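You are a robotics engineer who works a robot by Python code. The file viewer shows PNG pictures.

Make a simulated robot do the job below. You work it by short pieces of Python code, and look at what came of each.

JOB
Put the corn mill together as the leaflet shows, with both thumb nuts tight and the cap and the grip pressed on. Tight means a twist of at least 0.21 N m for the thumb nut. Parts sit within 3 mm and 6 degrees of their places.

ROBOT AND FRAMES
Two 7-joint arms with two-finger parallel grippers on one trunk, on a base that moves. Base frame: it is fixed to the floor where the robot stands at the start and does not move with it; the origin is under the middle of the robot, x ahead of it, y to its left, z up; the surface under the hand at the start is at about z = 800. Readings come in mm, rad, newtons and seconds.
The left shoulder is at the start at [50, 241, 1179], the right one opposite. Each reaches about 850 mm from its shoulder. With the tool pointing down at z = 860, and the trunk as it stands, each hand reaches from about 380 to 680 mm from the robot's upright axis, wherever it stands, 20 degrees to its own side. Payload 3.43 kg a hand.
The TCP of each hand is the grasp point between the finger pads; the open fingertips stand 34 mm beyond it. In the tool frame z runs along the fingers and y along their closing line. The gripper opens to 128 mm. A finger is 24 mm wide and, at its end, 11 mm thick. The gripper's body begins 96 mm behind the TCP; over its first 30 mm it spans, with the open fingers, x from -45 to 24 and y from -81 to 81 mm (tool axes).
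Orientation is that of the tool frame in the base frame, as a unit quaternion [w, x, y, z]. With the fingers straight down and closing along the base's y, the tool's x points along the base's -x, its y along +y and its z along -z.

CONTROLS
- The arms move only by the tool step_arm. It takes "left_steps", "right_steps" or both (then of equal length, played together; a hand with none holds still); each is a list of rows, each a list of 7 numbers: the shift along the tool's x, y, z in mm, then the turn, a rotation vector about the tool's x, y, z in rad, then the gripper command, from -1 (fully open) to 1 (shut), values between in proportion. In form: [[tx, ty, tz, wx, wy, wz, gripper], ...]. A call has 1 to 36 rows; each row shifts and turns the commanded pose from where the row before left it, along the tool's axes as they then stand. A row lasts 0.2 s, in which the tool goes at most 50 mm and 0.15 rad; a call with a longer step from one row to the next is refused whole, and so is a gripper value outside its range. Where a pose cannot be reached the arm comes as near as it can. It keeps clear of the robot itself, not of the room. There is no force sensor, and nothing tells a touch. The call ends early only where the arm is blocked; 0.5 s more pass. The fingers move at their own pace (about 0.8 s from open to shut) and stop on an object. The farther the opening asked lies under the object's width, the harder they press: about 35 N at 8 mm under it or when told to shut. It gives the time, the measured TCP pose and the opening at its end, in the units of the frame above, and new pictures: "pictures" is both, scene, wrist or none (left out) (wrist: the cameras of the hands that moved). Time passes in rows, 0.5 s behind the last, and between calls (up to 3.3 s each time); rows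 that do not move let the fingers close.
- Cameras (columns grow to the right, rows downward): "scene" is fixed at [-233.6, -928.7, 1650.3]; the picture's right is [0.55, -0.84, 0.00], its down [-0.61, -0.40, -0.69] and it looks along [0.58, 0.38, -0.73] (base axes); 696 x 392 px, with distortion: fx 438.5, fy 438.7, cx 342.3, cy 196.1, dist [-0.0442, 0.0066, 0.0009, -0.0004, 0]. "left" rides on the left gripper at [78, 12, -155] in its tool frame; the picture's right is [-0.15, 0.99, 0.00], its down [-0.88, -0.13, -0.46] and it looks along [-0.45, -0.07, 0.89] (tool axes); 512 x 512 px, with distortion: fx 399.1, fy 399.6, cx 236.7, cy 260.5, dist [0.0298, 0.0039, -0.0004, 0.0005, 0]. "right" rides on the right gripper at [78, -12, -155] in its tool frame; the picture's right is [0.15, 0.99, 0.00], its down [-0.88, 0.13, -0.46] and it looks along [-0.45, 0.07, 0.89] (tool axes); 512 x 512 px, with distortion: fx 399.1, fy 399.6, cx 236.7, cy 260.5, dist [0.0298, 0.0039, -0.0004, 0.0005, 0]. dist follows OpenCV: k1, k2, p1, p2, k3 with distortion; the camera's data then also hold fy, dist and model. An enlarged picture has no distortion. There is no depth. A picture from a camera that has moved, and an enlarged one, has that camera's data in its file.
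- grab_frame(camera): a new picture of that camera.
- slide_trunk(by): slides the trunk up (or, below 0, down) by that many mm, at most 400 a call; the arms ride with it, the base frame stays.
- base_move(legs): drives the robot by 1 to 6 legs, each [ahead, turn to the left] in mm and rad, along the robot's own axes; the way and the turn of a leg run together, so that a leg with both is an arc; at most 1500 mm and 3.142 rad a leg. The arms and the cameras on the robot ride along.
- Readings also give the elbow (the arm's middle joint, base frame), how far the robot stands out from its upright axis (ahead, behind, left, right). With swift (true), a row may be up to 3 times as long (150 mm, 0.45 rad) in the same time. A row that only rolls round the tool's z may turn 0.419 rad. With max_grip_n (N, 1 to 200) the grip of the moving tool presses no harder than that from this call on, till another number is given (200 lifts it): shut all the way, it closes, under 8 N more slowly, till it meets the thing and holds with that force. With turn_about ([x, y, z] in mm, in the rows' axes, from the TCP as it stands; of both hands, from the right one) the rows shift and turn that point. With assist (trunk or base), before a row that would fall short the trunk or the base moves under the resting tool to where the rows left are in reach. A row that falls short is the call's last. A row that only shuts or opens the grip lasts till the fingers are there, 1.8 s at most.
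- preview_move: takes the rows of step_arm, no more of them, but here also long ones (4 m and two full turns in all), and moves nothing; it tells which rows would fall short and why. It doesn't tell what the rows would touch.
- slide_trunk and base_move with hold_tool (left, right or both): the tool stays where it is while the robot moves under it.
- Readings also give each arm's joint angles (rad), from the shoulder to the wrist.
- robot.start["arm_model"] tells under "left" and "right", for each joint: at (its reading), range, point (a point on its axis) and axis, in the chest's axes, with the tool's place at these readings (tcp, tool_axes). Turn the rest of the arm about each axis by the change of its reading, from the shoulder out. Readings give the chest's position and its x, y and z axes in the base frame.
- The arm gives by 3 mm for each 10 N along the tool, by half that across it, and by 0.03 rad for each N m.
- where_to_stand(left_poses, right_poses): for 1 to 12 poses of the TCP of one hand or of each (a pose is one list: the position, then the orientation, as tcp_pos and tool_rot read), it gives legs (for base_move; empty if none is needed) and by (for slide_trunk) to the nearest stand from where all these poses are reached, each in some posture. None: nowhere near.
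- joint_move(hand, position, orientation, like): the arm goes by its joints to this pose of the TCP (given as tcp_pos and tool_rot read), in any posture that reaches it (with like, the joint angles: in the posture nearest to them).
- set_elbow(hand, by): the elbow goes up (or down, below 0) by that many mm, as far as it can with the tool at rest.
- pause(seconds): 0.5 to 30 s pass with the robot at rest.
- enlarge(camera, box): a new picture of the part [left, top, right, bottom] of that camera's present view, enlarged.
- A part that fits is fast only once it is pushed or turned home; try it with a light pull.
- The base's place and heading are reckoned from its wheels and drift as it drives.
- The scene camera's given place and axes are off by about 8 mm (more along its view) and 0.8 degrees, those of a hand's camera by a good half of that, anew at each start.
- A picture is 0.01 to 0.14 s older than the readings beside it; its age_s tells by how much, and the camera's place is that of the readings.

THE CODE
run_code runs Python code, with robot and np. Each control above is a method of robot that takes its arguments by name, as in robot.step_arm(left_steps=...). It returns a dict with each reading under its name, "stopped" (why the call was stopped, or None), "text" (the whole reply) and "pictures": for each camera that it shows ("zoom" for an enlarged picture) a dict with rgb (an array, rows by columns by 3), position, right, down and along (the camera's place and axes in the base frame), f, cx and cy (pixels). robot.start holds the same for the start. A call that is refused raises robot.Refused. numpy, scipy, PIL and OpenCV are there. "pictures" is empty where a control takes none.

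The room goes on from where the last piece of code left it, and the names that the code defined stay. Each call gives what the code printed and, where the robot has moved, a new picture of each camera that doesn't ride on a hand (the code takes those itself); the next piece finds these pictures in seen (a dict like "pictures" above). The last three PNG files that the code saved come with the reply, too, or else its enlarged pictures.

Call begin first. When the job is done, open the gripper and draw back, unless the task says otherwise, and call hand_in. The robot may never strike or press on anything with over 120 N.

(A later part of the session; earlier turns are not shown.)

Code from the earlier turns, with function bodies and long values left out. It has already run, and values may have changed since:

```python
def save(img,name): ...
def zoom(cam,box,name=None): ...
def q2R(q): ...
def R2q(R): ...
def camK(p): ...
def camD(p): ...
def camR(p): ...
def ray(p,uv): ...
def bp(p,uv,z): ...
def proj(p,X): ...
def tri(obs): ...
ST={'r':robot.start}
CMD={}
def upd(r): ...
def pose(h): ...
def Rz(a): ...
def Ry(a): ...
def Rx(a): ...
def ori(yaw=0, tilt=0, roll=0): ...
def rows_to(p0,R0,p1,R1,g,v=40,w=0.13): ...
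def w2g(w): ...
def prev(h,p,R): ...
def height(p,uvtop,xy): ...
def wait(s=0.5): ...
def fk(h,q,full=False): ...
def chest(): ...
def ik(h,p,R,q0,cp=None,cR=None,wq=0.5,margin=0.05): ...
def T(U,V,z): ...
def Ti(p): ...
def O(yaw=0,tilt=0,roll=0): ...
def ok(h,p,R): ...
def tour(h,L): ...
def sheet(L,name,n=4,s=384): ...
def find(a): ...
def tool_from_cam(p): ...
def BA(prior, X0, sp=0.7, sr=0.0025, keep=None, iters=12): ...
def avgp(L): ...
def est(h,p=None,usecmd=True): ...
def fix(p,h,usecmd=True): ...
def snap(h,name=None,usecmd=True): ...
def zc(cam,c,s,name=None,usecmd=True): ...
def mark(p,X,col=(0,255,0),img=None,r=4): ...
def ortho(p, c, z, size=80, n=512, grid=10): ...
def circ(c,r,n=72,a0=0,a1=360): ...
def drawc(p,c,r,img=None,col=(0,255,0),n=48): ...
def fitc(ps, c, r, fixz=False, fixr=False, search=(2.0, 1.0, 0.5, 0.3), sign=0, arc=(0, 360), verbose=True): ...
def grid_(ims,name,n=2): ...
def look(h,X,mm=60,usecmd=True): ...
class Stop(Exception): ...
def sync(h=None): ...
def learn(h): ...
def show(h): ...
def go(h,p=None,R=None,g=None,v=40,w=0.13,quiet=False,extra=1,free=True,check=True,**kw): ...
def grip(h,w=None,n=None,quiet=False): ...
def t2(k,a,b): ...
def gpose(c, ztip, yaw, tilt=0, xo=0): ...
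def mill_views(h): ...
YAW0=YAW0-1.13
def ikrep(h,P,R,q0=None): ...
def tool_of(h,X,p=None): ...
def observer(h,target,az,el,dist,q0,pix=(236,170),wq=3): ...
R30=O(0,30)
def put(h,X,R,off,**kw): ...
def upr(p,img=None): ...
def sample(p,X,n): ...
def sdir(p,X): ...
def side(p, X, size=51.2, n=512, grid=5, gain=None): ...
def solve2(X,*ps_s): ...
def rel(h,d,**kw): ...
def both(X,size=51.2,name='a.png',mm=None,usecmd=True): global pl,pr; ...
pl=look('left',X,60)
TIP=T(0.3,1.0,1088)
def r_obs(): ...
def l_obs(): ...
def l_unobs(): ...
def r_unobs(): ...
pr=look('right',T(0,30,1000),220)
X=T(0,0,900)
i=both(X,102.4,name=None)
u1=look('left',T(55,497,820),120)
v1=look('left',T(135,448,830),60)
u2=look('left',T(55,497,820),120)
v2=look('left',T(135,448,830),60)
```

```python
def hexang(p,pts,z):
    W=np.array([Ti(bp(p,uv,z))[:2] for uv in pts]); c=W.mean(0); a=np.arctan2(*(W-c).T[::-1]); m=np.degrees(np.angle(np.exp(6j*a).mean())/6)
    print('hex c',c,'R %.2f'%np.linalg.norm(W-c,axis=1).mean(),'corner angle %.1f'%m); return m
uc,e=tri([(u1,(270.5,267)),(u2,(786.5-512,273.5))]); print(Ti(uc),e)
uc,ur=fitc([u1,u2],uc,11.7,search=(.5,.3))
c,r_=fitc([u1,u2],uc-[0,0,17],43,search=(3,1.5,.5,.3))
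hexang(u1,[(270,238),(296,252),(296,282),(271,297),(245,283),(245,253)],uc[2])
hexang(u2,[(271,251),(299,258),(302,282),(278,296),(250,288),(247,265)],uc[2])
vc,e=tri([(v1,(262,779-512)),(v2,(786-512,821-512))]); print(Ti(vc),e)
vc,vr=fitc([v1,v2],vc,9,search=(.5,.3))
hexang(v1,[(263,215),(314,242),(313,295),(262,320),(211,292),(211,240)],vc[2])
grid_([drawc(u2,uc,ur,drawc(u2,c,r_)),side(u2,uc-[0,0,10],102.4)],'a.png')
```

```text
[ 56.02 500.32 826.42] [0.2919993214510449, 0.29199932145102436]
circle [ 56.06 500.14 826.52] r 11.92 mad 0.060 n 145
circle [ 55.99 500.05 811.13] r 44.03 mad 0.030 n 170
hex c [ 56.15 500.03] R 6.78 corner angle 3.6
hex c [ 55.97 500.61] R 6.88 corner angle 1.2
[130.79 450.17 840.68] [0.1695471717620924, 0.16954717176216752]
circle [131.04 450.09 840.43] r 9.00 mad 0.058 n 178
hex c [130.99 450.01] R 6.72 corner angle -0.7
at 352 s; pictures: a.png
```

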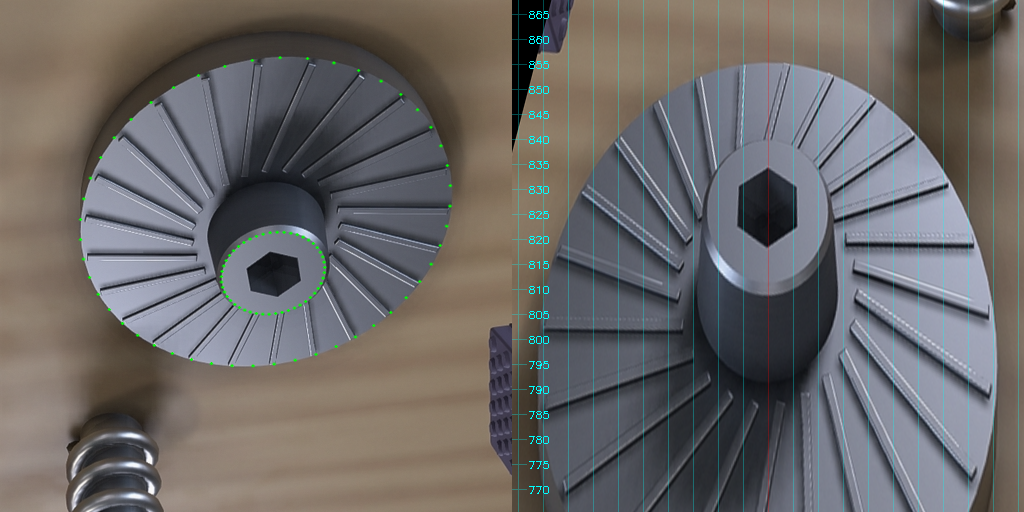

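```python
P,R=gpose(uc,813.0,2.5,30,5)
go('left',P+[0,0,30],R,g=w2g(46),v=25); wait()
p=look('left',uc,60); c1,_=fitc([p],uc,11.9,fixz=True,search=(2,.8,.3)); assert np.linalg.norm(c1-uc)<2.5
go('left',P,R,v=8); grip('left',n=40); wait(); assert 20<ST['r']['left_width']<28
pa=look('left',uc,60); c2,_=fitc([pa],uc,11.9,fixz=True,search=(2,.8,.3)); off=tool_of('left',c2,pa); print(off)
rel('left',[0,0,80],v=15); wait()
Pn,Rn=est('left',usecmd=False); pb=look('left',Pn+Rn@off,60); Pn,Rn=pb['tool']; c3,_=fitc([pb],Pn+Rn@off,11.9,fixz=True,search=(1,.4,.2)); print(tool_of('left',c3,pb))
go('left',T(-20,330,1080),R30,free=False); put('left',T(-30,150,1160),R30,off,free=False); put('left',TIP+[0,0,55],R30,off,free=False); put('left',TIP+[0,0,33],R30,off,v=10,free=False); wait()
X=TIP+[0,0,5]; i=both(X,102.4,name=None); grid_([drawc(pa,c2,11.9),ortho(pb,Ti(c3)[:2],c3[2],25.6,512,5)]+i,'a.png')
```

```text
left UVz [ 43.09 498.46 878.9 ] err [-0.32 -1.13  0.46] rot [-0.04 -0.01 -0.01] w 46.2 q [ 1.3   1.57 -1.61  1.87 -2.    0.83 -2.46]
circle [ 56.62 499.74 826.52] r 12.09 mad 0.014 n 64
left UVz [ 43.02 499.38 849.2 ] err [-0.39 -0.21  0.76] rot [-0.04 -0.01 -0.01] w 46.2 q [ 1.24  1.54 -1.65  1.84 -2.06  0.75 -2.41]
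left UVz [ 42.99 499.47 849.2 ] err [-0.36 -0.08  0.64] rot [-0.03 -0.01 -0.01] w 23.9 q [ 1.24  1.54 -1.65  1.84 -2.06  0.75 -2.4 ]
circle [ 56.44 499.94 826.52] r 12.12 mad 0.022 n 60
[-0.56 -0.21 26.03]
left UVz [ 43.24 498.3  928.9 ] err [-0.11 -1.26  0.34] rot [-0.07  0.21 -0.02] w 23.9 q [ 1.34  1.61 -1.5   1.91 -1.91  0.97 -2.53]
circle [ 56.9  499.51 906.54] r 12.12 mad 0.019 n 66
[-0.57 -0.23 26.03]
left UVz [ -19.48  329.68 1079.8 ] err [ 0.52 -0.32 -0.2 ] rot [-0.03  0.01  0.21] w 23.9 q [ 1.64  1.35 -1.25  2.3  -1.76  1.61 -2.07]
left UVz [ -41.69  150.04 1182.2 ] err [ 1.81 -0.17 -0.06] rot [-0.03  0.01  0.21] w 23.9 q [ 2.12  0.66 -1.44  2.04 -1.5   1.77 -1.63]
left UVz [ -11.76    1.41 1166.2 ] err [1.44 0.2  0.94] rot [ 0.06 -0.2  -0.  ] w 23.9 q [ 2.07  0.19 -1.52  1.62 -1.6   1.7  -1.58]
left UVz [ -12.08    1.42 1143.  ] err [ 1.12  0.21 -0.26] rot [ 0.06 -0.2  -0.  ] w 23.9 q [ 2.04  0.2  -1.54  1.67 -1.63  1.67 -1.54]
at 367 s; pictures: scene, a.png
```

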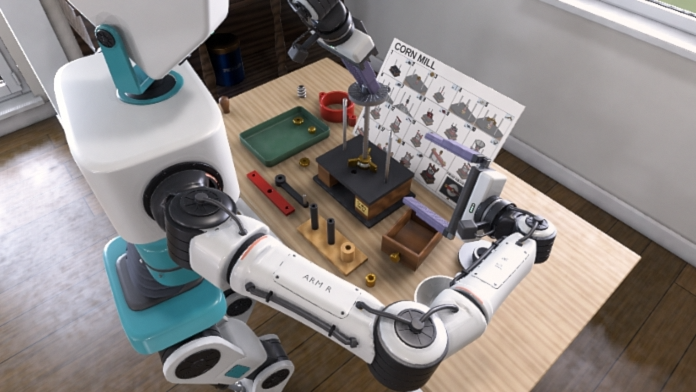

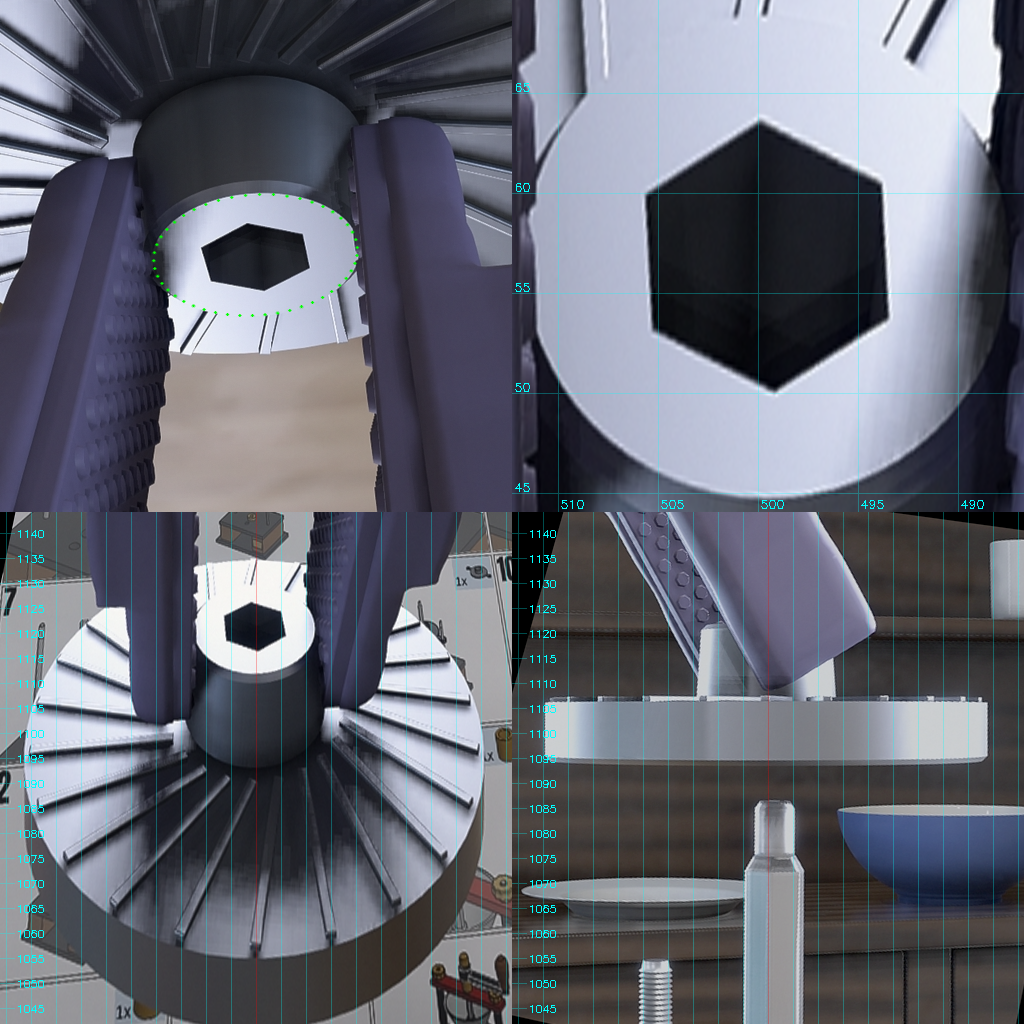

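```python
Xa=T(1,0,1005); Xb=T(1,0,925)
pa=look('left',Xa,50); pb=look('left',Xb,130)
Pn,Rn=pa['tool']; hub=Pn+Rn@off; print('hub s',(hub-Xa)@sdir(pa,Xa))
grid_([side(pa,Xa,25.6),side(pb,Xb,25.6),ortho(pb,(0,0),910,102.4),side(look('right',T(0,0,1070),45),T(1,0,1070),25.6)],'a.png')
```

```text
hub s -1.3540408392675514
at 367 s; pictures: a.png
```

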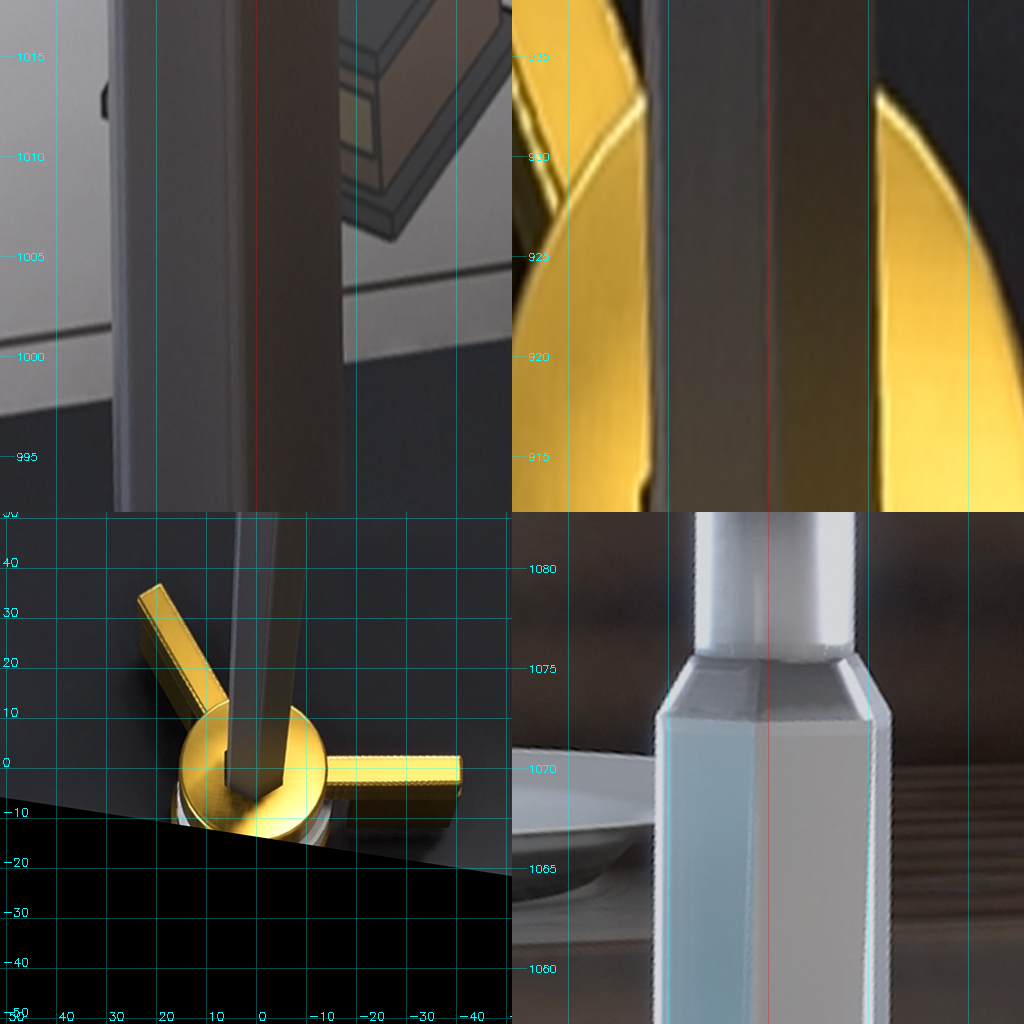

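```python
d=solve2(X,(pa,-1.5),(pr,1.9)); rel('left',d+[0,0,-4],v=3); wait()
i1=side(look('right',X,110),X,102.4)
rel('left',[0,0,-12],v=3); rel('left',[0,0,-8],v=2); rel('left',[0,0,-8],v=2); wait(); show('left')
i2=side(look('right',X,110),X+[0,0,-20],102.4)
grid_([i1,i2],'a.png')
```

```text
dUV [2.48 1.26]
left UVz [  -9.01    2.33 1139.  ] err [ 1.7  -0.14 -0.26] rot [-0.09  0.01 -0.04] w 23.9 q [ 2.03  0.2  -1.55  1.67 -1.64  1.66 -1.54]
left UVz [  -8.83    2.07 1127.2 ] err [ 1.89 -0.4  -0.06] rot [-0.1   0.12 -0.04] w 23.9 q [ 2.01  0.2  -1.56  1.69 -1.66  1.65 -1.52]
left UVz [ -10.84    2.52 1118.9 ] err [-0.12  0.04 -0.36] rot [-0.11  0.    0.07] w 23.9 q [ 2.    0.21 -1.57  1.71 -1.67  1.64 -1.51]
left UVz [  -9.37    2.85 1112.1 ] err [1.34 0.38 0.84] rot [-0.11  0.    0.07] w 23.9 q [ 1.99  0.21 -1.58  1.71 -1.68  1.63 -1.5 ]
left UVz [  -9.37    2.85 1112.2 ] err [1.34 0.38 0.94] rot [-0.02 -0.1   0.21] w 23.9 q [ 1.99  0.21 -1.58  1.71 -1.68  1.63 -1.5 ]
at 372 s; pictures: scene, a.png
```

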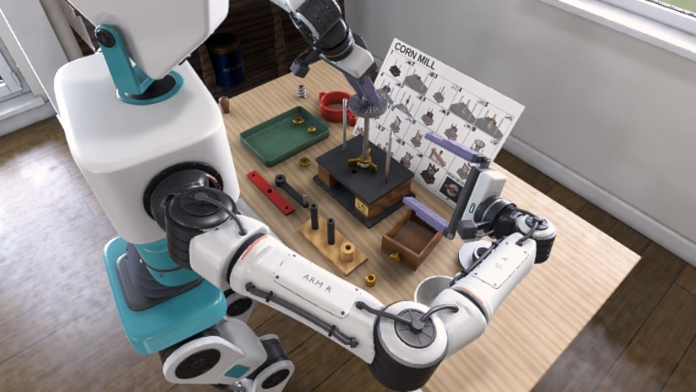

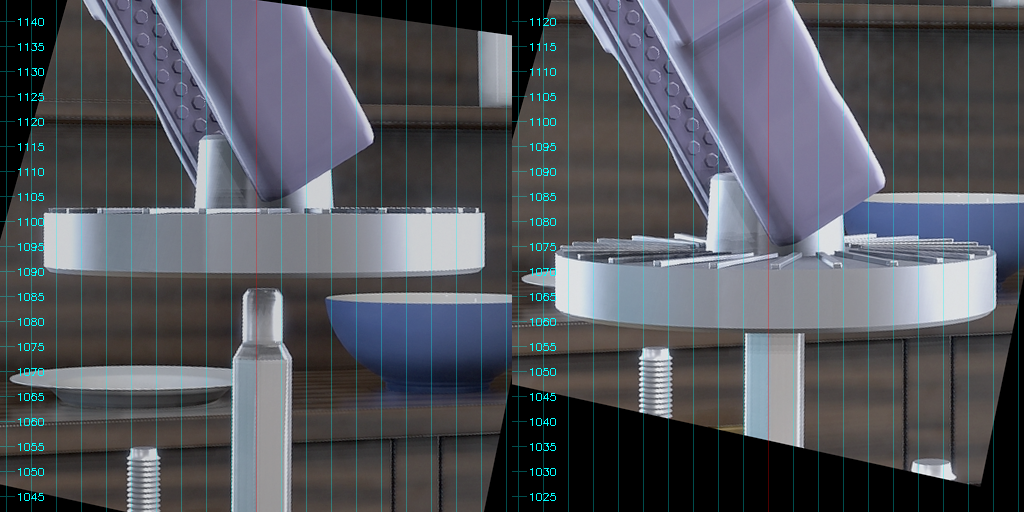

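```python
def tv(u,v,z): return Rz(YAW0)@np.array([u,v,z],float)
rel('left',tv(-1.2,-1.2,-70),v=8); rel('left',tv(-1,-1,-70),v=8); rel('left',[0,0,-11],v=3); wait(); show('left')
X=T(0,0,915); i1=side(look('right',X,110),X,102.4)
assert pose('left')[0][2]-CMD['left'][0][2]<4
grip('left',48); rel('left',tv(-35,0,50),v=15,free=True); wait()
i2=both(X,102.4,name=None); grid_([i1]+i2,'a.png')
```

```text
left UVz [ -11.9     1.16 1041.  ] err [ 0.02 -0.11 -0.26] rot [-0.02 -0.1   0.21] w 23.9 q [ 1.88  0.21 -1.68  1.79 -1.8   1.55 -1.4 ]
left UVz [-11.6   -0.21 969.8 ] err [ 1.32 -0.48 -1.46] rot [ 0.03 -0.2   0.11] w 23.9 q [ 1.77  0.19 -1.78  1.82 -1.94  1.47 -1.31]
left UVz [-12.42  -1.29 960.3 ] err [ 0.49 -1.56  0.04] rot [-0.01  0.02  0.1 ] w 23.9 q [ 1.75  0.18 -1.8   1.81 -1.96  1.46 -1.3 ]
left UVz [-12.42  -1.29 960.5 ] err [ 0.49 -1.56  0.24] rot [-0.09  0.01 -0.04] w 23.9 q [ 1.75  0.18 -1.8   1.81 -1.96  1.46 -1.3 ]
left UVz [-12.23  -1.23 960.6 ] err [ 0.68 -1.51  0.34] rot [ 0.02  0.02 -0.01] w 47.6 q [ 1.75  0.18 -1.8   1.81 -1.96  1.46 -1.3 ]
left UVz [ -46.77   -0.84 1009.8 ] err [ 1.15 -1.12 -0.46] rot [-0.07 -0.1  -0.03] w 47.6 q [ 1.86  0.18 -1.72  1.9  -1.84  1.55 -1.25]
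at 382 s; pictures: scene, a.png
```

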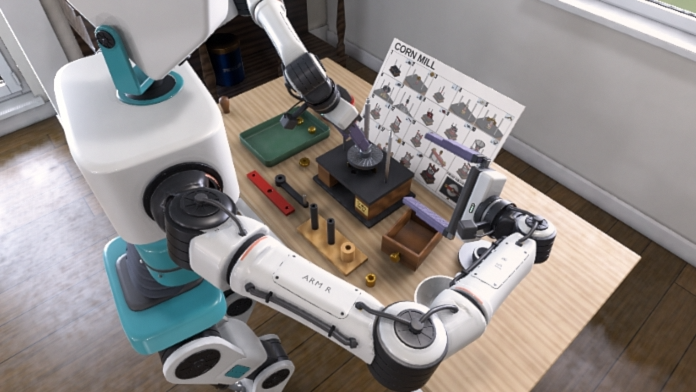

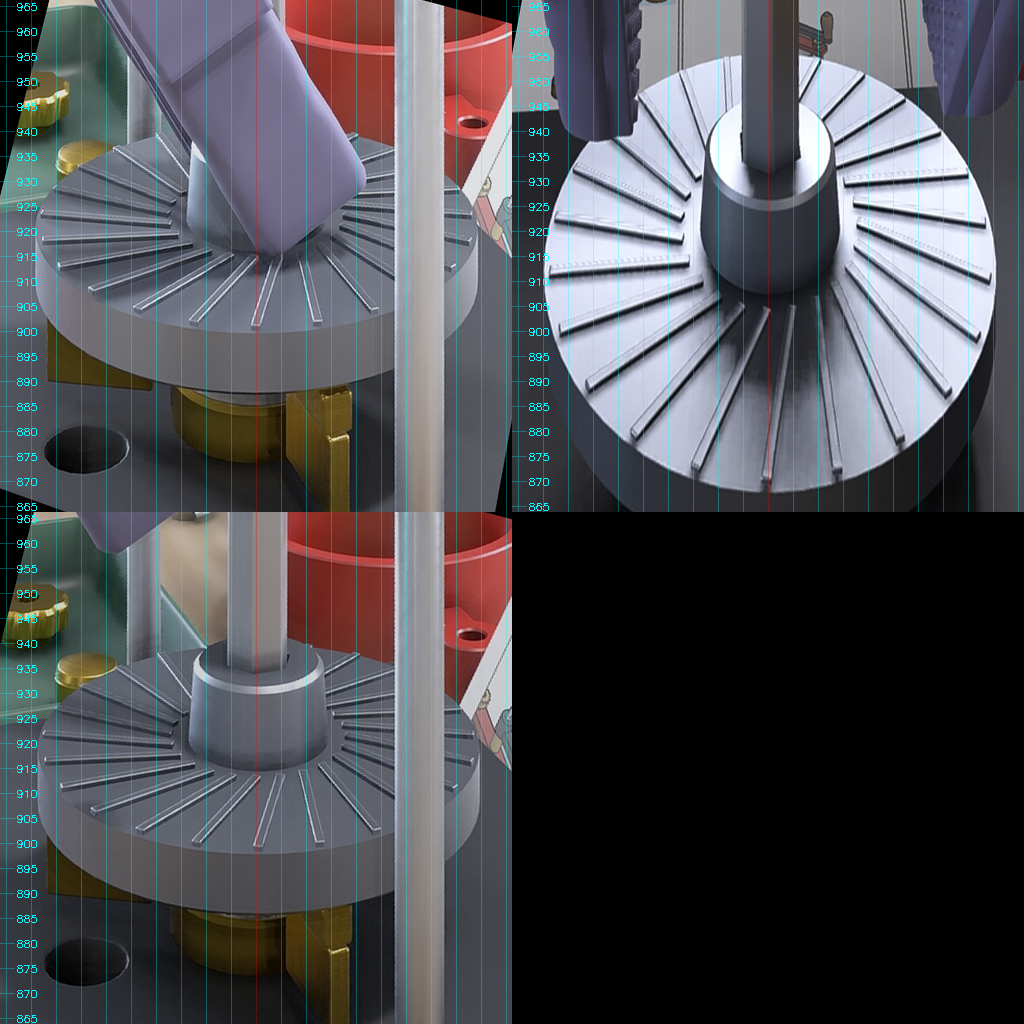

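```python
go('left',T(-80,0,1140),v=25); go('left',T(0,330,1080),R30,g=w2g(48))
P,R=gpose(vc,810.0,-0.7,30,8)
go('left',P+[0,0,100],R); go('left',P+[0,0,42],R,v=25); wait()
p=look('left',vc,60); c1,_=fitc([p],vc,9.0,fixz=True,search=(2,.8,.3)); assert np.linalg.norm(c1-vc)<2.5
go('left',P,R,v=8); grip('left',n=30); wait(); assert 20<ST['r']['left_width']<30
pa=look('left',vc,60); c2,_=fitc([pa],vc,9.0,fixz=True,search=(2,.8,.3)); off=tool_of('left',c2,pa); print(off)
rel('left',[0,0,100],v=20)
go('left',T(-20,330,1100),R30,free=False); put('left',T(-30,150,1170),R30,off,free=False); put('left',TIP+[0,0,65],R30,off,free=False); put('left',TIP+[0,0,46],R30,off,v=10,free=False); wait()
Pn,Rn=est('left'); pb=look('left',Pn+Rn@off,50); Pn,Rn=pb['tool']; c3,_=fitc([pb],Pn+Rn@off,9,fixz=True,search=(1,.4,.2)); print(tool_of('left',c3,pb))
X=TIP+[0,0,15]; i=both(X,102.4,name=None); grid_([drawc(pa,c2,9),ortho(pb,Ti(c3)[:2],c3[2],25.6,512,5)]+i,'a.png')
```

```text
left UVz [ -79.29    0.15 1140.4 ] err [0.71 0.15 0.4 ] rot [-0.06 -0.09 -0.03] w 47.6 q [ 2.07  0.17 -1.48  1.84 -1.56  1.73 -1.34]
left UVz [  -0.39  328.98 1079.3 ] err [-0.39 -1.02 -0.7 ] rot [-0.07 -0.1  -0.03] w 47.6 q [ 1.89  1.32 -1.52  2.23 -1.74  1.54 -2.09]
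left UVz [121.19 450.39 944.  ] err [ 0.22  0.18 -1.44] rot [ 0.   -0.12 -0.04] w 47.6 q [ 1.58  1.33 -1.68  1.69 -1.87  1.01 -2.54]
left UVz [121.59 450.1  887.1 ] err [ 0.62 -0.12 -0.34] rot [-0.01 -0.24  0.08] w 47.6 q [ 1.46  1.3  -1.73  1.65 -1.95  0.87 -2.48]
circle [131.97 449.07 840.43] r 8.90 mad 0.015 n 90
left UVz [120.77 451.1  845.8 ] err [-0.2   0.89  0.36] rot [-0.01 -0.24  0.08] w 47.6 q [ 1.43  1.26 -1.82  1.61 -1.99  0.75 -2.43]
left UVz [120.93 451.26 845.7 ] err [-0.    0.91  0.2 ] rot [-0.01 -0.2   0.07] w 24.7 q [ 1.43  1.26 -1.82  1.61 -2.    0.75 -2.43]
circle [131.91 450.45 840.43] r 8.93 mad 0.015 n 90
[-7.16 -0.24  9.92]
left UVz [120.58 450.32 946.6 ] err [-0.35 -0.03  1.1 ] rot [-0.12 -0.22  0.04] w 24.7 q [ 1.58  1.33 -1.69  1.7  -1.87  1.01 -2.54]
left UVz [ -19.99  329.64 1099.3 ] err [ 0.01 -0.36 -0.7 ] rot [ 0.02  0.02 -0.01] w 24.7 q [ 1.95  1.34 -1.5   2.27 -1.68  1.61 -2.08]
left UVz [ -38.58  150.13 1175.7 ] err [ 2.58 -0.11  0.69] rot [-0.05 -0.21 -0.03] w 24.7 q [ 2.11  0.66 -1.45  2.04 -1.51  1.76 -1.63]
left UVz [  -8.98    1.51 1157.5 ] err [ 1.89  0.27 -0.51] rot [-0.11  0.    0.07] w 24.7 q [ 2.06  0.19 -1.53  1.63 -1.61  1.68 -1.57]
left UVz [  -9.89    0.72 1137.7 ] err [ 0.98 -0.52 -1.31] rot [-0.09  0.01 -0.04] w 24.7 q [ 2.03  0.2  -1.55  1.66 -1.64  1.66 -1.54]
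circle [   1.08    0.73 1133.46] r 9.05 mad 0.021 n 90
[-7.12 -0.1   9.9 ]
at 401 s; pictures: scene, a.png
```

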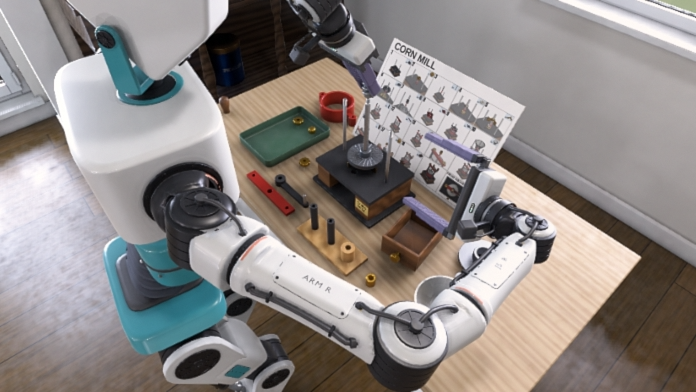

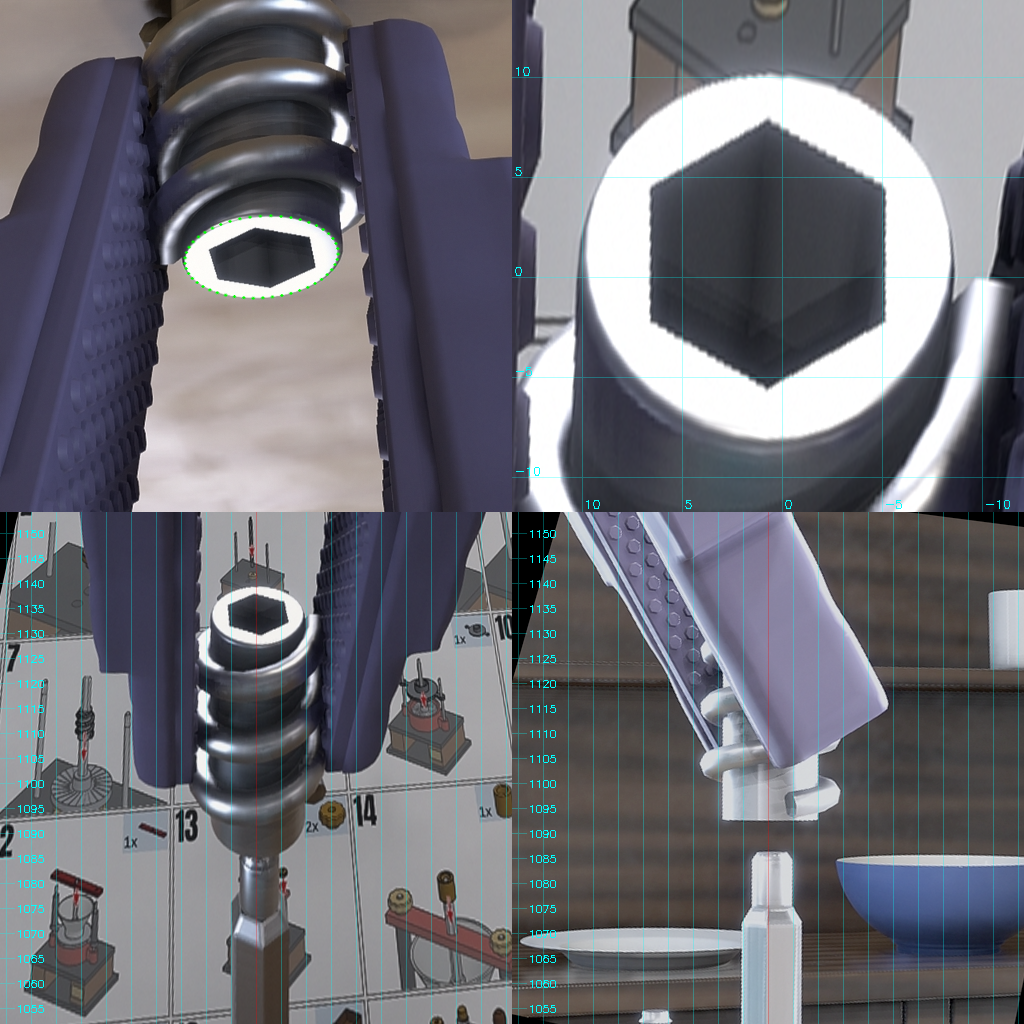

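```python
def zerr(h): return pose(h)[0][2]-CMD[h][0][2]
d=solve2(X,(pl,0.4),(pr,0.5)); rel('left',d+[0,0,-6],v=3); rel('left',[0,0,-12],v=3); rel('left',[0,0,-14],v=2); wait()
i0=side(look('right',X,110),X+[0,0,-20],102.4)
assert zerr('left')<2.5
rel('left',tv(-.3,-.3,-60),v=8); assert zerr('left')<3
rel('left',tv(0,-.2,-55),v=8); rel('left',[0,0,-8.5],v=3); wait()
X=T(0,0,945); i1=side(look('right',X,110),X,102.4)
assert zerr('left')<4
grip('left',48); rel('left',tv(-35,0,50),v=15,free=True); wait()
i2=both(X,102.4,name=None); grid_([i0,i1]+i2,'a.png')
```

```text
dUV [ 0.37 -0.44]
left UVz [  -9.6    -0.24 1133.  ] err [ 0.89 -1.05 -0.01] rot [-0.03  0.01  0.21] w 24.7 q [ 2.02  0.2  -1.56  1.67 -1.64  1.65 -1.53]
left UVz [ -10.18    1.36 1121.6 ] err [0.31 0.56 0.59] rot [-0.09  0.01 -0.04] w 24.7 q [ 2.    0.2  -1.57  1.69 -1.66  1.64 -1.52]
left UVz [  -9.38    0.76 1107.3 ] err [ 1.11 -0.04  0.29] rot [-0.09  0.01 -0.04] w 24.7 q [ 1.98  0.21 -1.59  1.72 -1.68  1.62 -1.49]
left UVz [  -9.61    0.49 1047.5 ] err [ 1.18 -0.02  0.49] rot [-0.09  0.01 -0.04] w 24.7 q [ 1.89  0.21 -1.67  1.78 -1.79  1.55 -1.41]
left UVz [ -9.87   1.35 991.4 ] err [ 0.93  1.05 -0.61] rot [-0.11  0.    0.07] w 24.7 q [ 1.81  0.2  -1.75  1.81 -1.89  1.49 -1.34]
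left UVz [ -9.57   0.71 983.1 ] err [ 1.22  0.4  -0.41] rot [-0.01  0.02  0.1 ] w 24.7 q [ 1.79  0.19 -1.77  1.81 -1.91  1.48 -1.33]
left UVz [ -9.6   0.8 983.3] err [ 1.19  0.5  -0.21] rot [-0.02  0.13  0.1 ] w 48.5 q [ 1.79  0.19 -1.77  1.81 -1.91  1.48 -1.33]
left UVz [ -45.98    1.06 1035.1 ] err [-0.19  0.76  1.59] rot [-0.22 -0.01  0.04] w 48.5 q [ 1.88  0.19 -1.67  1.89 -1.79  1.58 -1.29]
at 413 s; pictures: scene, a.png
```

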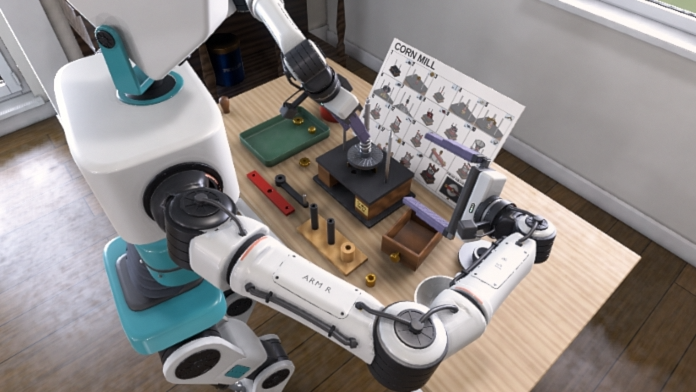

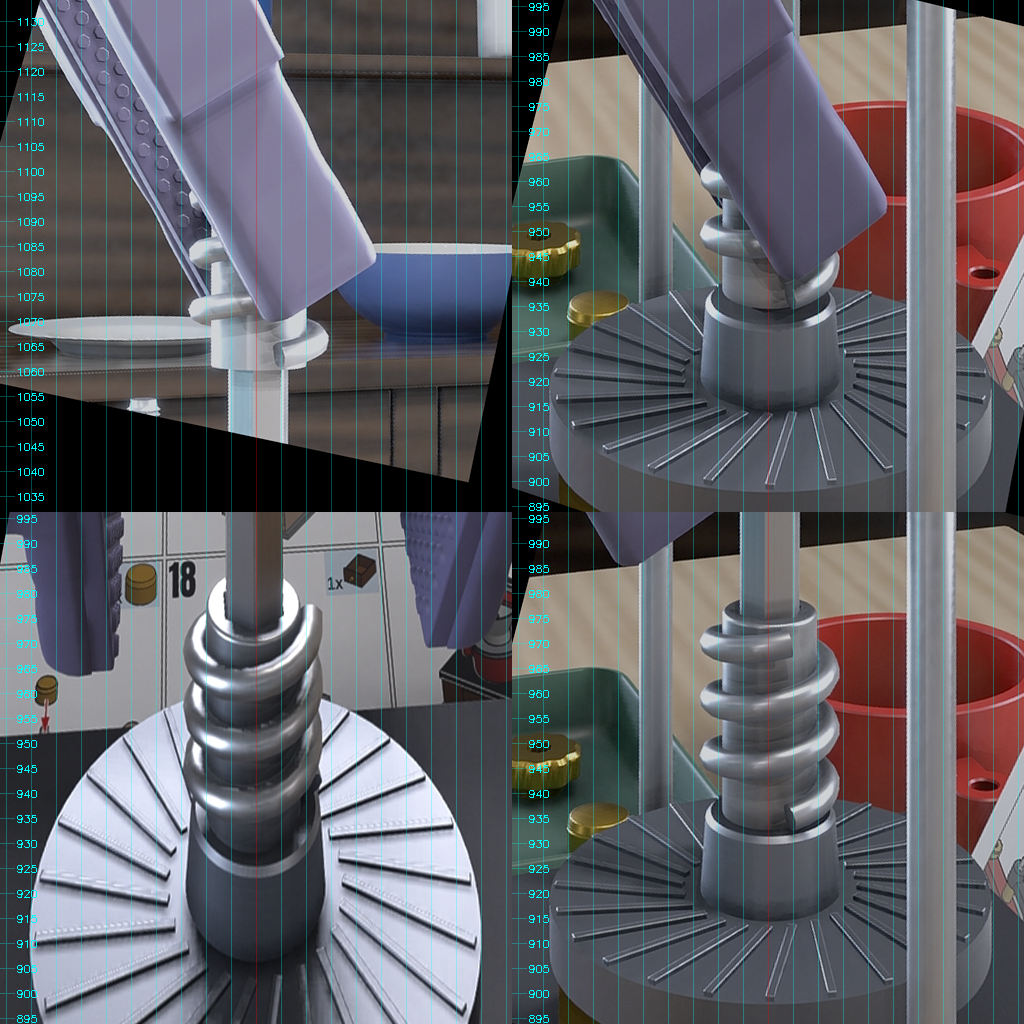

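```python
go('left',T(-80,0,1140),v=25); go('left',T(0,320,1090),O(20,10),g=-1)
go('left',T(120,330,980),O(45,0)); wait(); g1=look('left',T(167,305,835),230)
go('left',T(165,320,940),O(85,0)); wait(); g2=look('left',T(167,305,835),230)
grid_([ortho(g1,(167,305),827,204.8,640,20),ortho(g2,(167,305),827,204.8,640,20)],'a.png')
```

```text
left UVz [ -80.1   -0.3 1139.5] err [-0.1 -0.3 -0.5] rot [0.01 0.13 0.09] w 48.5 q [ 2.06  0.17 -1.48  1.84 -1.57  1.74 -1.34]
left UVz [   1.17  320.9  1089.  ] err [ 1.17  0.9  -1.  ] rot [-0.15  0.21  0.09] w 128.0 q [ 1.9   1.08 -1.51  1.88 -1.48  1.81 -1.84]
left UVz [120.39 330.41 979.1 ] err [ 0.39  0.41 -0.9 ] rot [0.18 0.37 0.24] w 128.0 q [ 1.68  0.79 -1.64  1.18 -1.5   1.62 -1.8 ]
left UVz [165.58 320.14 939.4 ] err [ 0.58  0.14 -0.6 ] rot [-0.05  0.48 -0.07] w 128.0 q [ 1.6   0.61 -1.65  0.85 -1.51  1.55 -1.26]
at 421 s; pictures: scene, a.png
```

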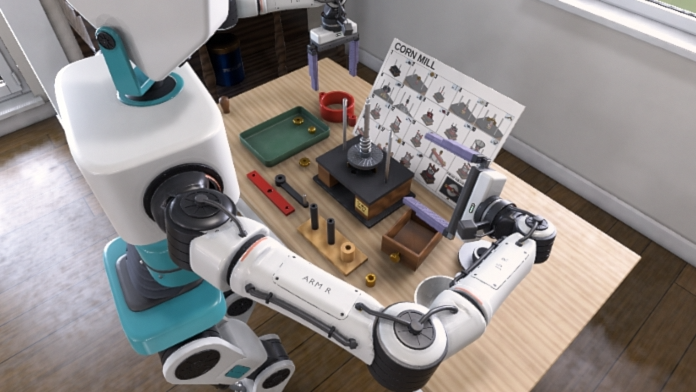

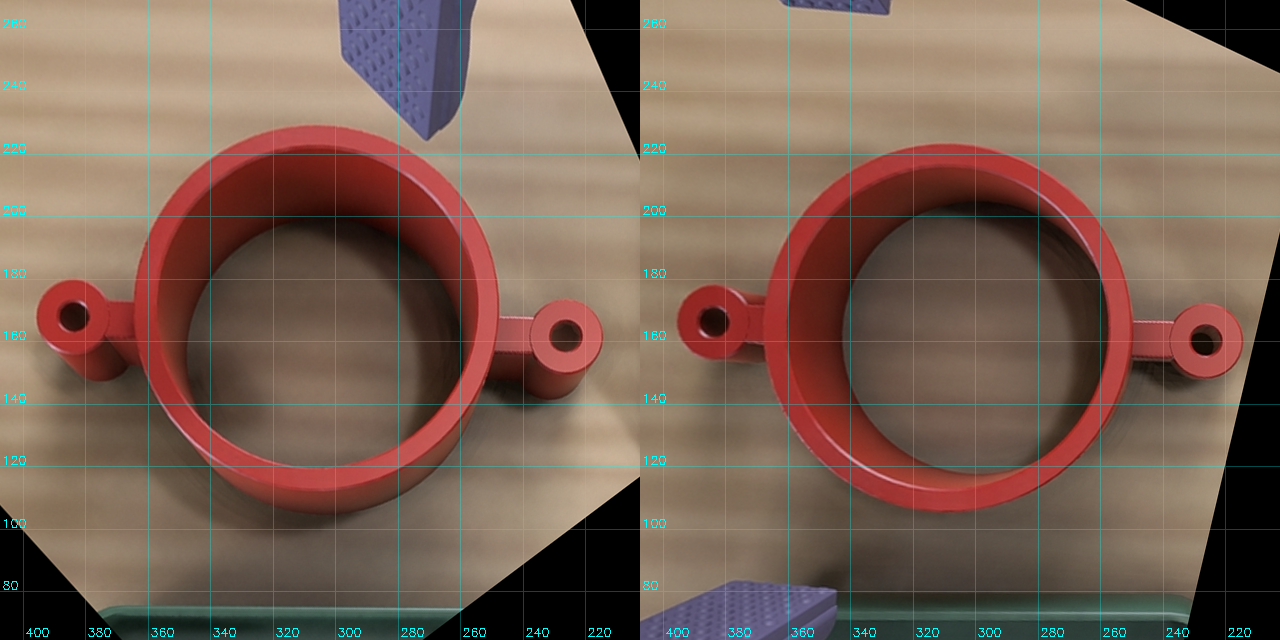

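```python
ea,ra=fitc([g1,g2],T(166,384,829),11.7,search=(1.5,.8,.4)); eb,rb=fitc([g1,g2],T(160,226.5,829),11.7,search=(1.5,.8,.4))
gc,gr=fitc([g1,g2],np.r_[(ea+eb)[:2]/2,845],54.7,search=(1.5,.8,.4))
a=Ti(ea)-Ti(eb); ry=-np.degrees(np.arctan2(a[0],a[1])); print(np.linalg.norm(a),ry)
P,R=gpose(gc,gc[2]-15,90+ry,0,0)
go('left',P+[0,0,30],R,v=20); wait()
p=look('left',gc,150); c1,_=fitc([p],gc,54.7,fixz=True,search=(2,.8,.4)); assert np.linalg.norm(c1-gc)<2.5
go('left',P,R,v=8); wait()
save(snap('left')['rgb'],'a.png')
```

```text
circle [166.06 382.28 831.09] r 11.47 mad 0.068 n 153
circle [160.44 226.64 830.95] r 11.53 mad 0.044 n 178
circle [163.28 304.64 846.56] r 54.62 mad 0.088 n 175
155.74538637126648 -2.0694373408493965
left UVz [163.98 304.44 895.3 ] err [ 0.7  -0.2  -0.26] rot [ 0.25 -0.05 -0.21] w 128.0 q [ 1.53  0.58 -1.66  0.88 -1.53  1.46 -1.16]
circle [163.28 304.62 846.56] r 54.59 mad 0.030 n 87
left UVz [163.72 304.26 865.2 ] err [ 0.44 -0.38 -0.36] rot [ 0.25 -0.05 -0.21] w 128.0 q [ 1.48  0.57 -1.66  0.85 -1.54  1.41 -1.18]
at 425 s; pictures: scene, a.png
```

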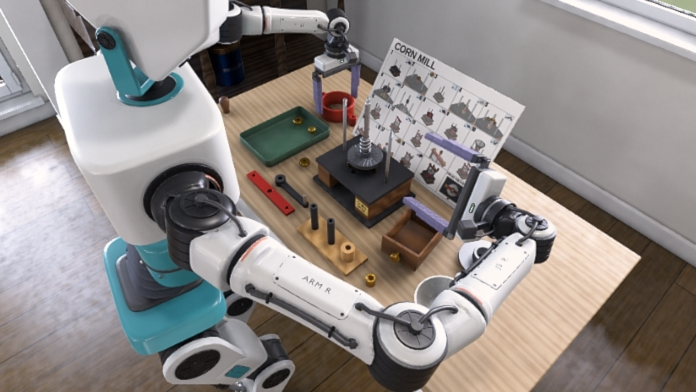

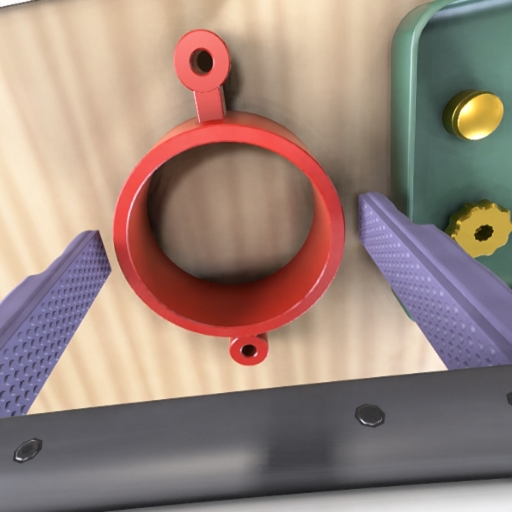

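```python
grip('left',n=50); wait(); assert 104<ST['r']['left_width']<112
def ears(h,guess,r):
    out=[];ims=[]
    for o in guess:
        Pn,Rn=est(h); p=look(h,Pn+Rn@o,40); Pn,Rn=p['tool']; c,rr=fitc([p],Pn+Rn@o,r,fixz=True,search=(1.5,.6,.3),verbose=False); out.append(tool_of(h,c,p)); ims.append(drawc(p,c,rr)); print(out[-1],'r %.2f'%rr)
    return out,ims
(oa,ob),ims=ears('left',[tool_of('left',ea),tool_of('left',eb)],11.5)
rel('left',[0,0,60],v=15); go('left',T(90,310,1020),free=False,v=30); go('left',T(0,280,1175),O(90,0),free=False,v=30); wait()
(oa,ob),ims=ears('left',[oa,ob],11.5)
def two_pose(oa,ob,A,B,yaw0,tilt=0):
    # tool pose that puts the tool points oa, ob over A, B (mean height as given)
    R=O(yaw0,tilt); d=R@(oa-ob); w=np.array(A)-B; a=np.degrees(np.arctan2(w[1],w[0])-np.arctan2(d[1],d[0])); a=(a+180)%360-180
    R=Rz(a)@R; return (np.array(A)+B)/2-R@(oa+ob)/2,R
RODL=T(0,78,1046.3); RODR=T(0,-78,1046.3)
P,R=two_pose(oa,ob,RODL+[0,0,95],RODR+[0,0,95],90); print(Ti(P))
go('left',P,R,free=False,v=30); wait()
grid_(ims+[snap('left')['rgb'],side(look('right',T(0,0,1085),220),T(0,0,1085),204.8,512,20)],'a.png')
```

```text
left UVz [163.85 304.19 865.6 ] err [ 0.5  -0.39  0.1 ] rot [-0.17  0.4   0.24] w 109.8 q [ 1.48  0.57 -1.66  0.84 -1.53  1.42 -1.18]
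[-77.34  -0.65  34.39] r 11.22
[77.94  0.32 34.67] r 11.51
left UVz [163.44 304.17 926.1 ] err [ 0.09 -0.41  0.6 ] rot [-0.08  0.33  0.24] w 109.8 q [ 1.58  0.6  -1.64  0.89 -1.52  1.52 -1.16]
left UVz [  89.84  310.7  1019.6 ] err [-0.16  0.7  -0.4 ] rot [-0.11 -0.08  0.24] w 109.8 q [ 1.78  0.84 -1.63  1.36 -1.46  1.69 -0.92]
left UVz [   0.03  281.86 1174.8 ] err [ 0.03  1.86 -0.2 ] rot [0.07 0.09 0.27] w 109.8 q [ 2.21  0.84 -1.74  1.54 -1.14  1.89 -0.68]
[-77.42  -0.61  34.39] r 11.31
[77.82  0.7  34.67] r 11.85
[   0.04    0.2  1175.83]
left UVz [   1.14    0.13 1175.3 ] err [ 1.09 -0.07 -0.53] rot [-0.32 -0.05  0.2 ] w 109.8 q [ 2.12  0.04 -1.7   1.   -1.05  1.78 -0.44]
at 435 s; pictures: scene, a.png
```

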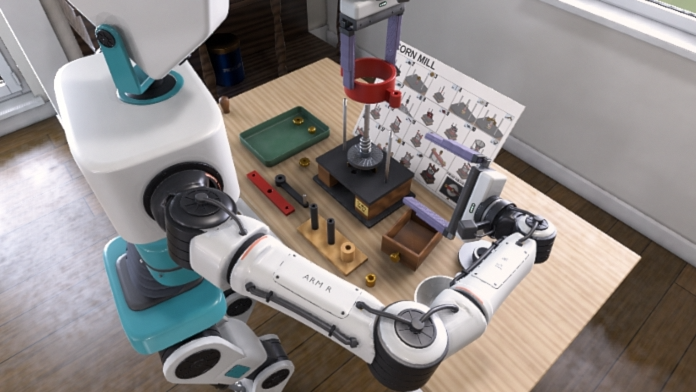

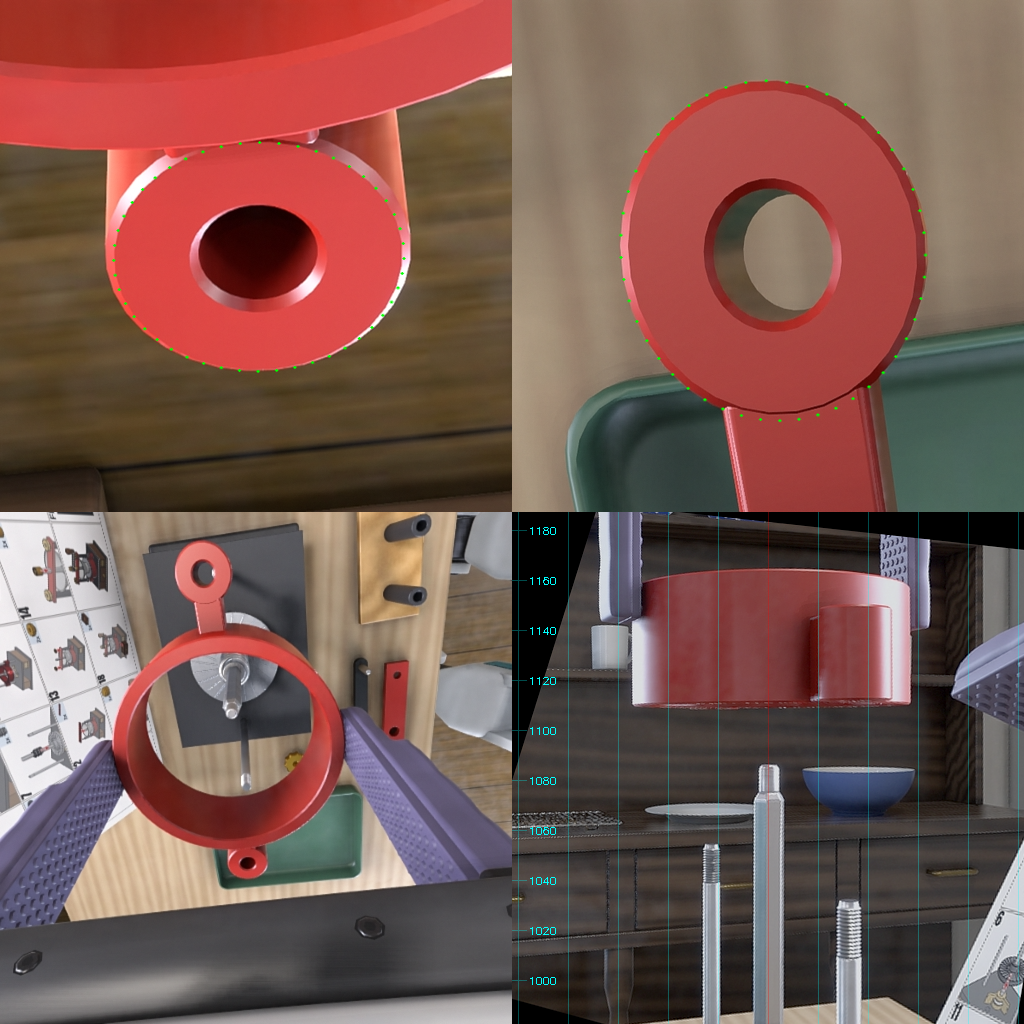

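```python
p=look('left',RODL,30); cL,_=fitc([p],RODL,2.97,fixz=True,search=(2,.8,.3))
rel('left',[0,0,-62],v=12); wait()
XL=RODL+[0,0,3]; XR=RODR+[0,0,3]
a1=look('right',XL,50); a2=look('right',XR,50); b2=look('left',RODR,30); b1=look('left',RODL,50)
grid_([side(a1,XL),side(a2,XR),side(b1,XL),ortho(b2,(0,-78),1046.3,25.6,512,5)],'a.png')
Pn,Rn=b2['tool']; print(Ti(Pn+Rn@oa),Ti(Pn+Rn@ob))
```

```text
circle [  -0.82   78.07 1046.3 ] r 2.96 mad 0.017 n 89
left UVz [  -0.26   -0.08 1114.6 ] err [-0.31 -0.28  0.77] rot [-0.32 -0.05  0.2 ] w 109.8 q [ 2.04  0.1  -1.74  1.16 -1.1   1.65 -0.36]
[  -0.67   77.05 1080.2 ] [  -0.25  -78.2  1080.4 ]
at 437 s; pictures: scene, a.png
```

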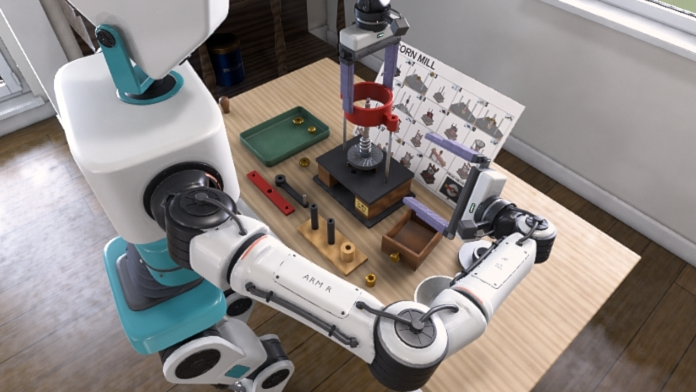

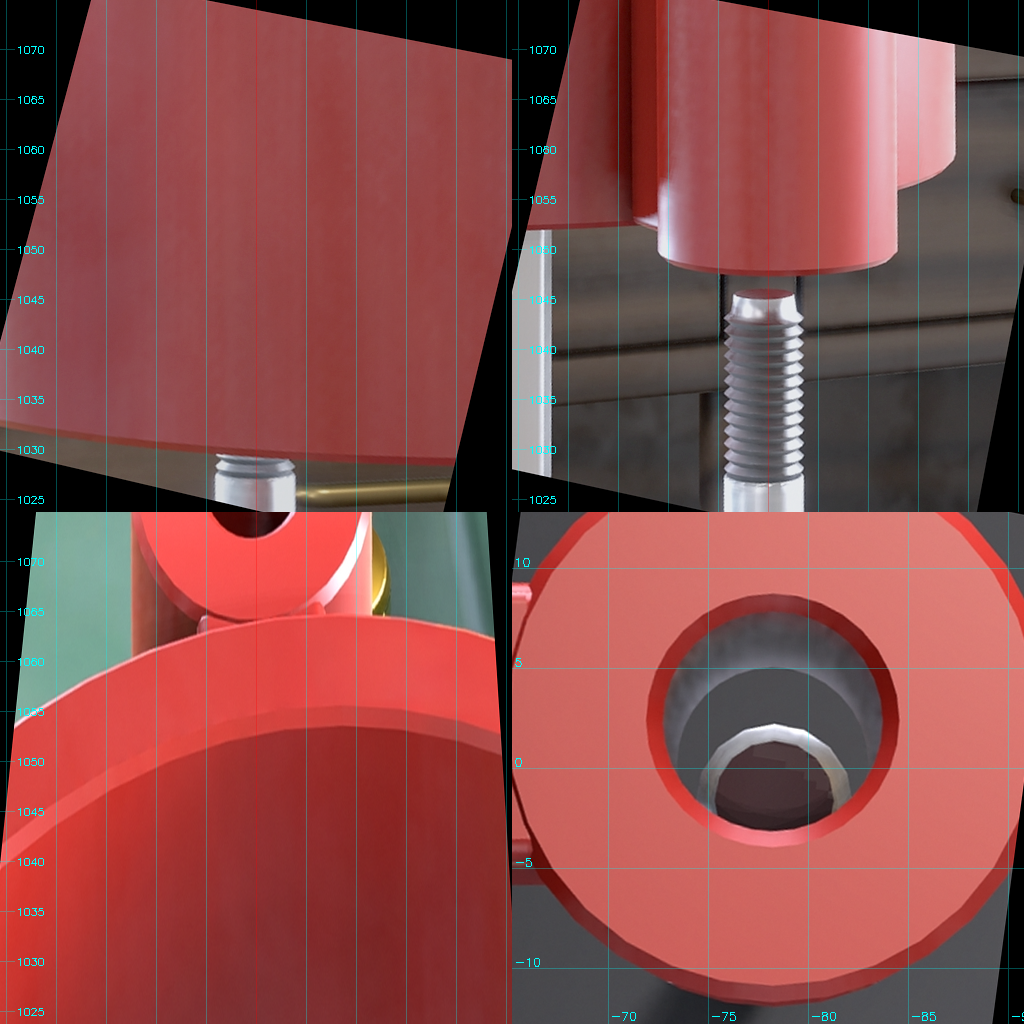

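```python
Xa=T(0,78,960); b3=look('left',Xa,60); Xb=T(0,78,1080); b4=look('left',Xb,45)
grid_([side(b3,Xa),side(b4,Xb)],'a.png')
```

```text
at 437 s; pictures: a.png
```

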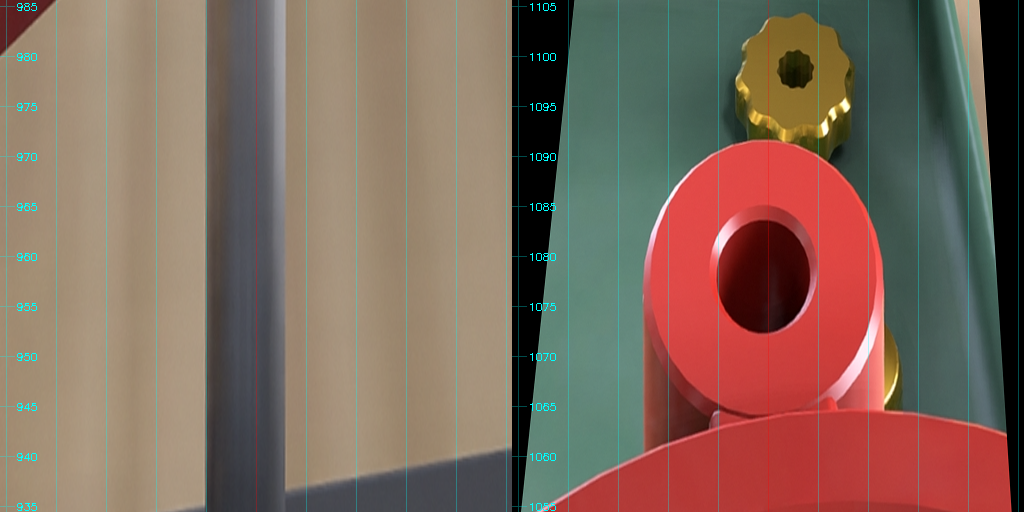

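```python
go('left',CMD['left'][0]+tv(-1.0,0,-1.5),Rz(-0.37)@CMD['left'][1],free=False,v=2); rel('left',[0,0,-6],v=1.5); wait(); z1=zerr('left')
a2=look('right',XR,50); b2=look('left',RODR,30)
grid_([side(a2,XR),ortho(b2,(0,-78),1046.3,25.6,512,5)],'a.png')
```

```text
left UVz [  -1.21    1.   1114.1 ] err [-0.25  0.8   1.77] rot [-0.07 -0.09  0.16] w 109.8 q [ 2.04  0.11 -1.74  1.17 -1.1   1.65 -0.37]
left UVz [  -0.8    -0.03 1107.5 ] err [ 0.16 -0.23  1.17] rot [-0.07 -0.09  0.16] w 109.8 q [ 2.03  0.11 -1.74  1.18 -1.11  1.64 -0.36]
at 440 s; pictures: scene, a.png
```

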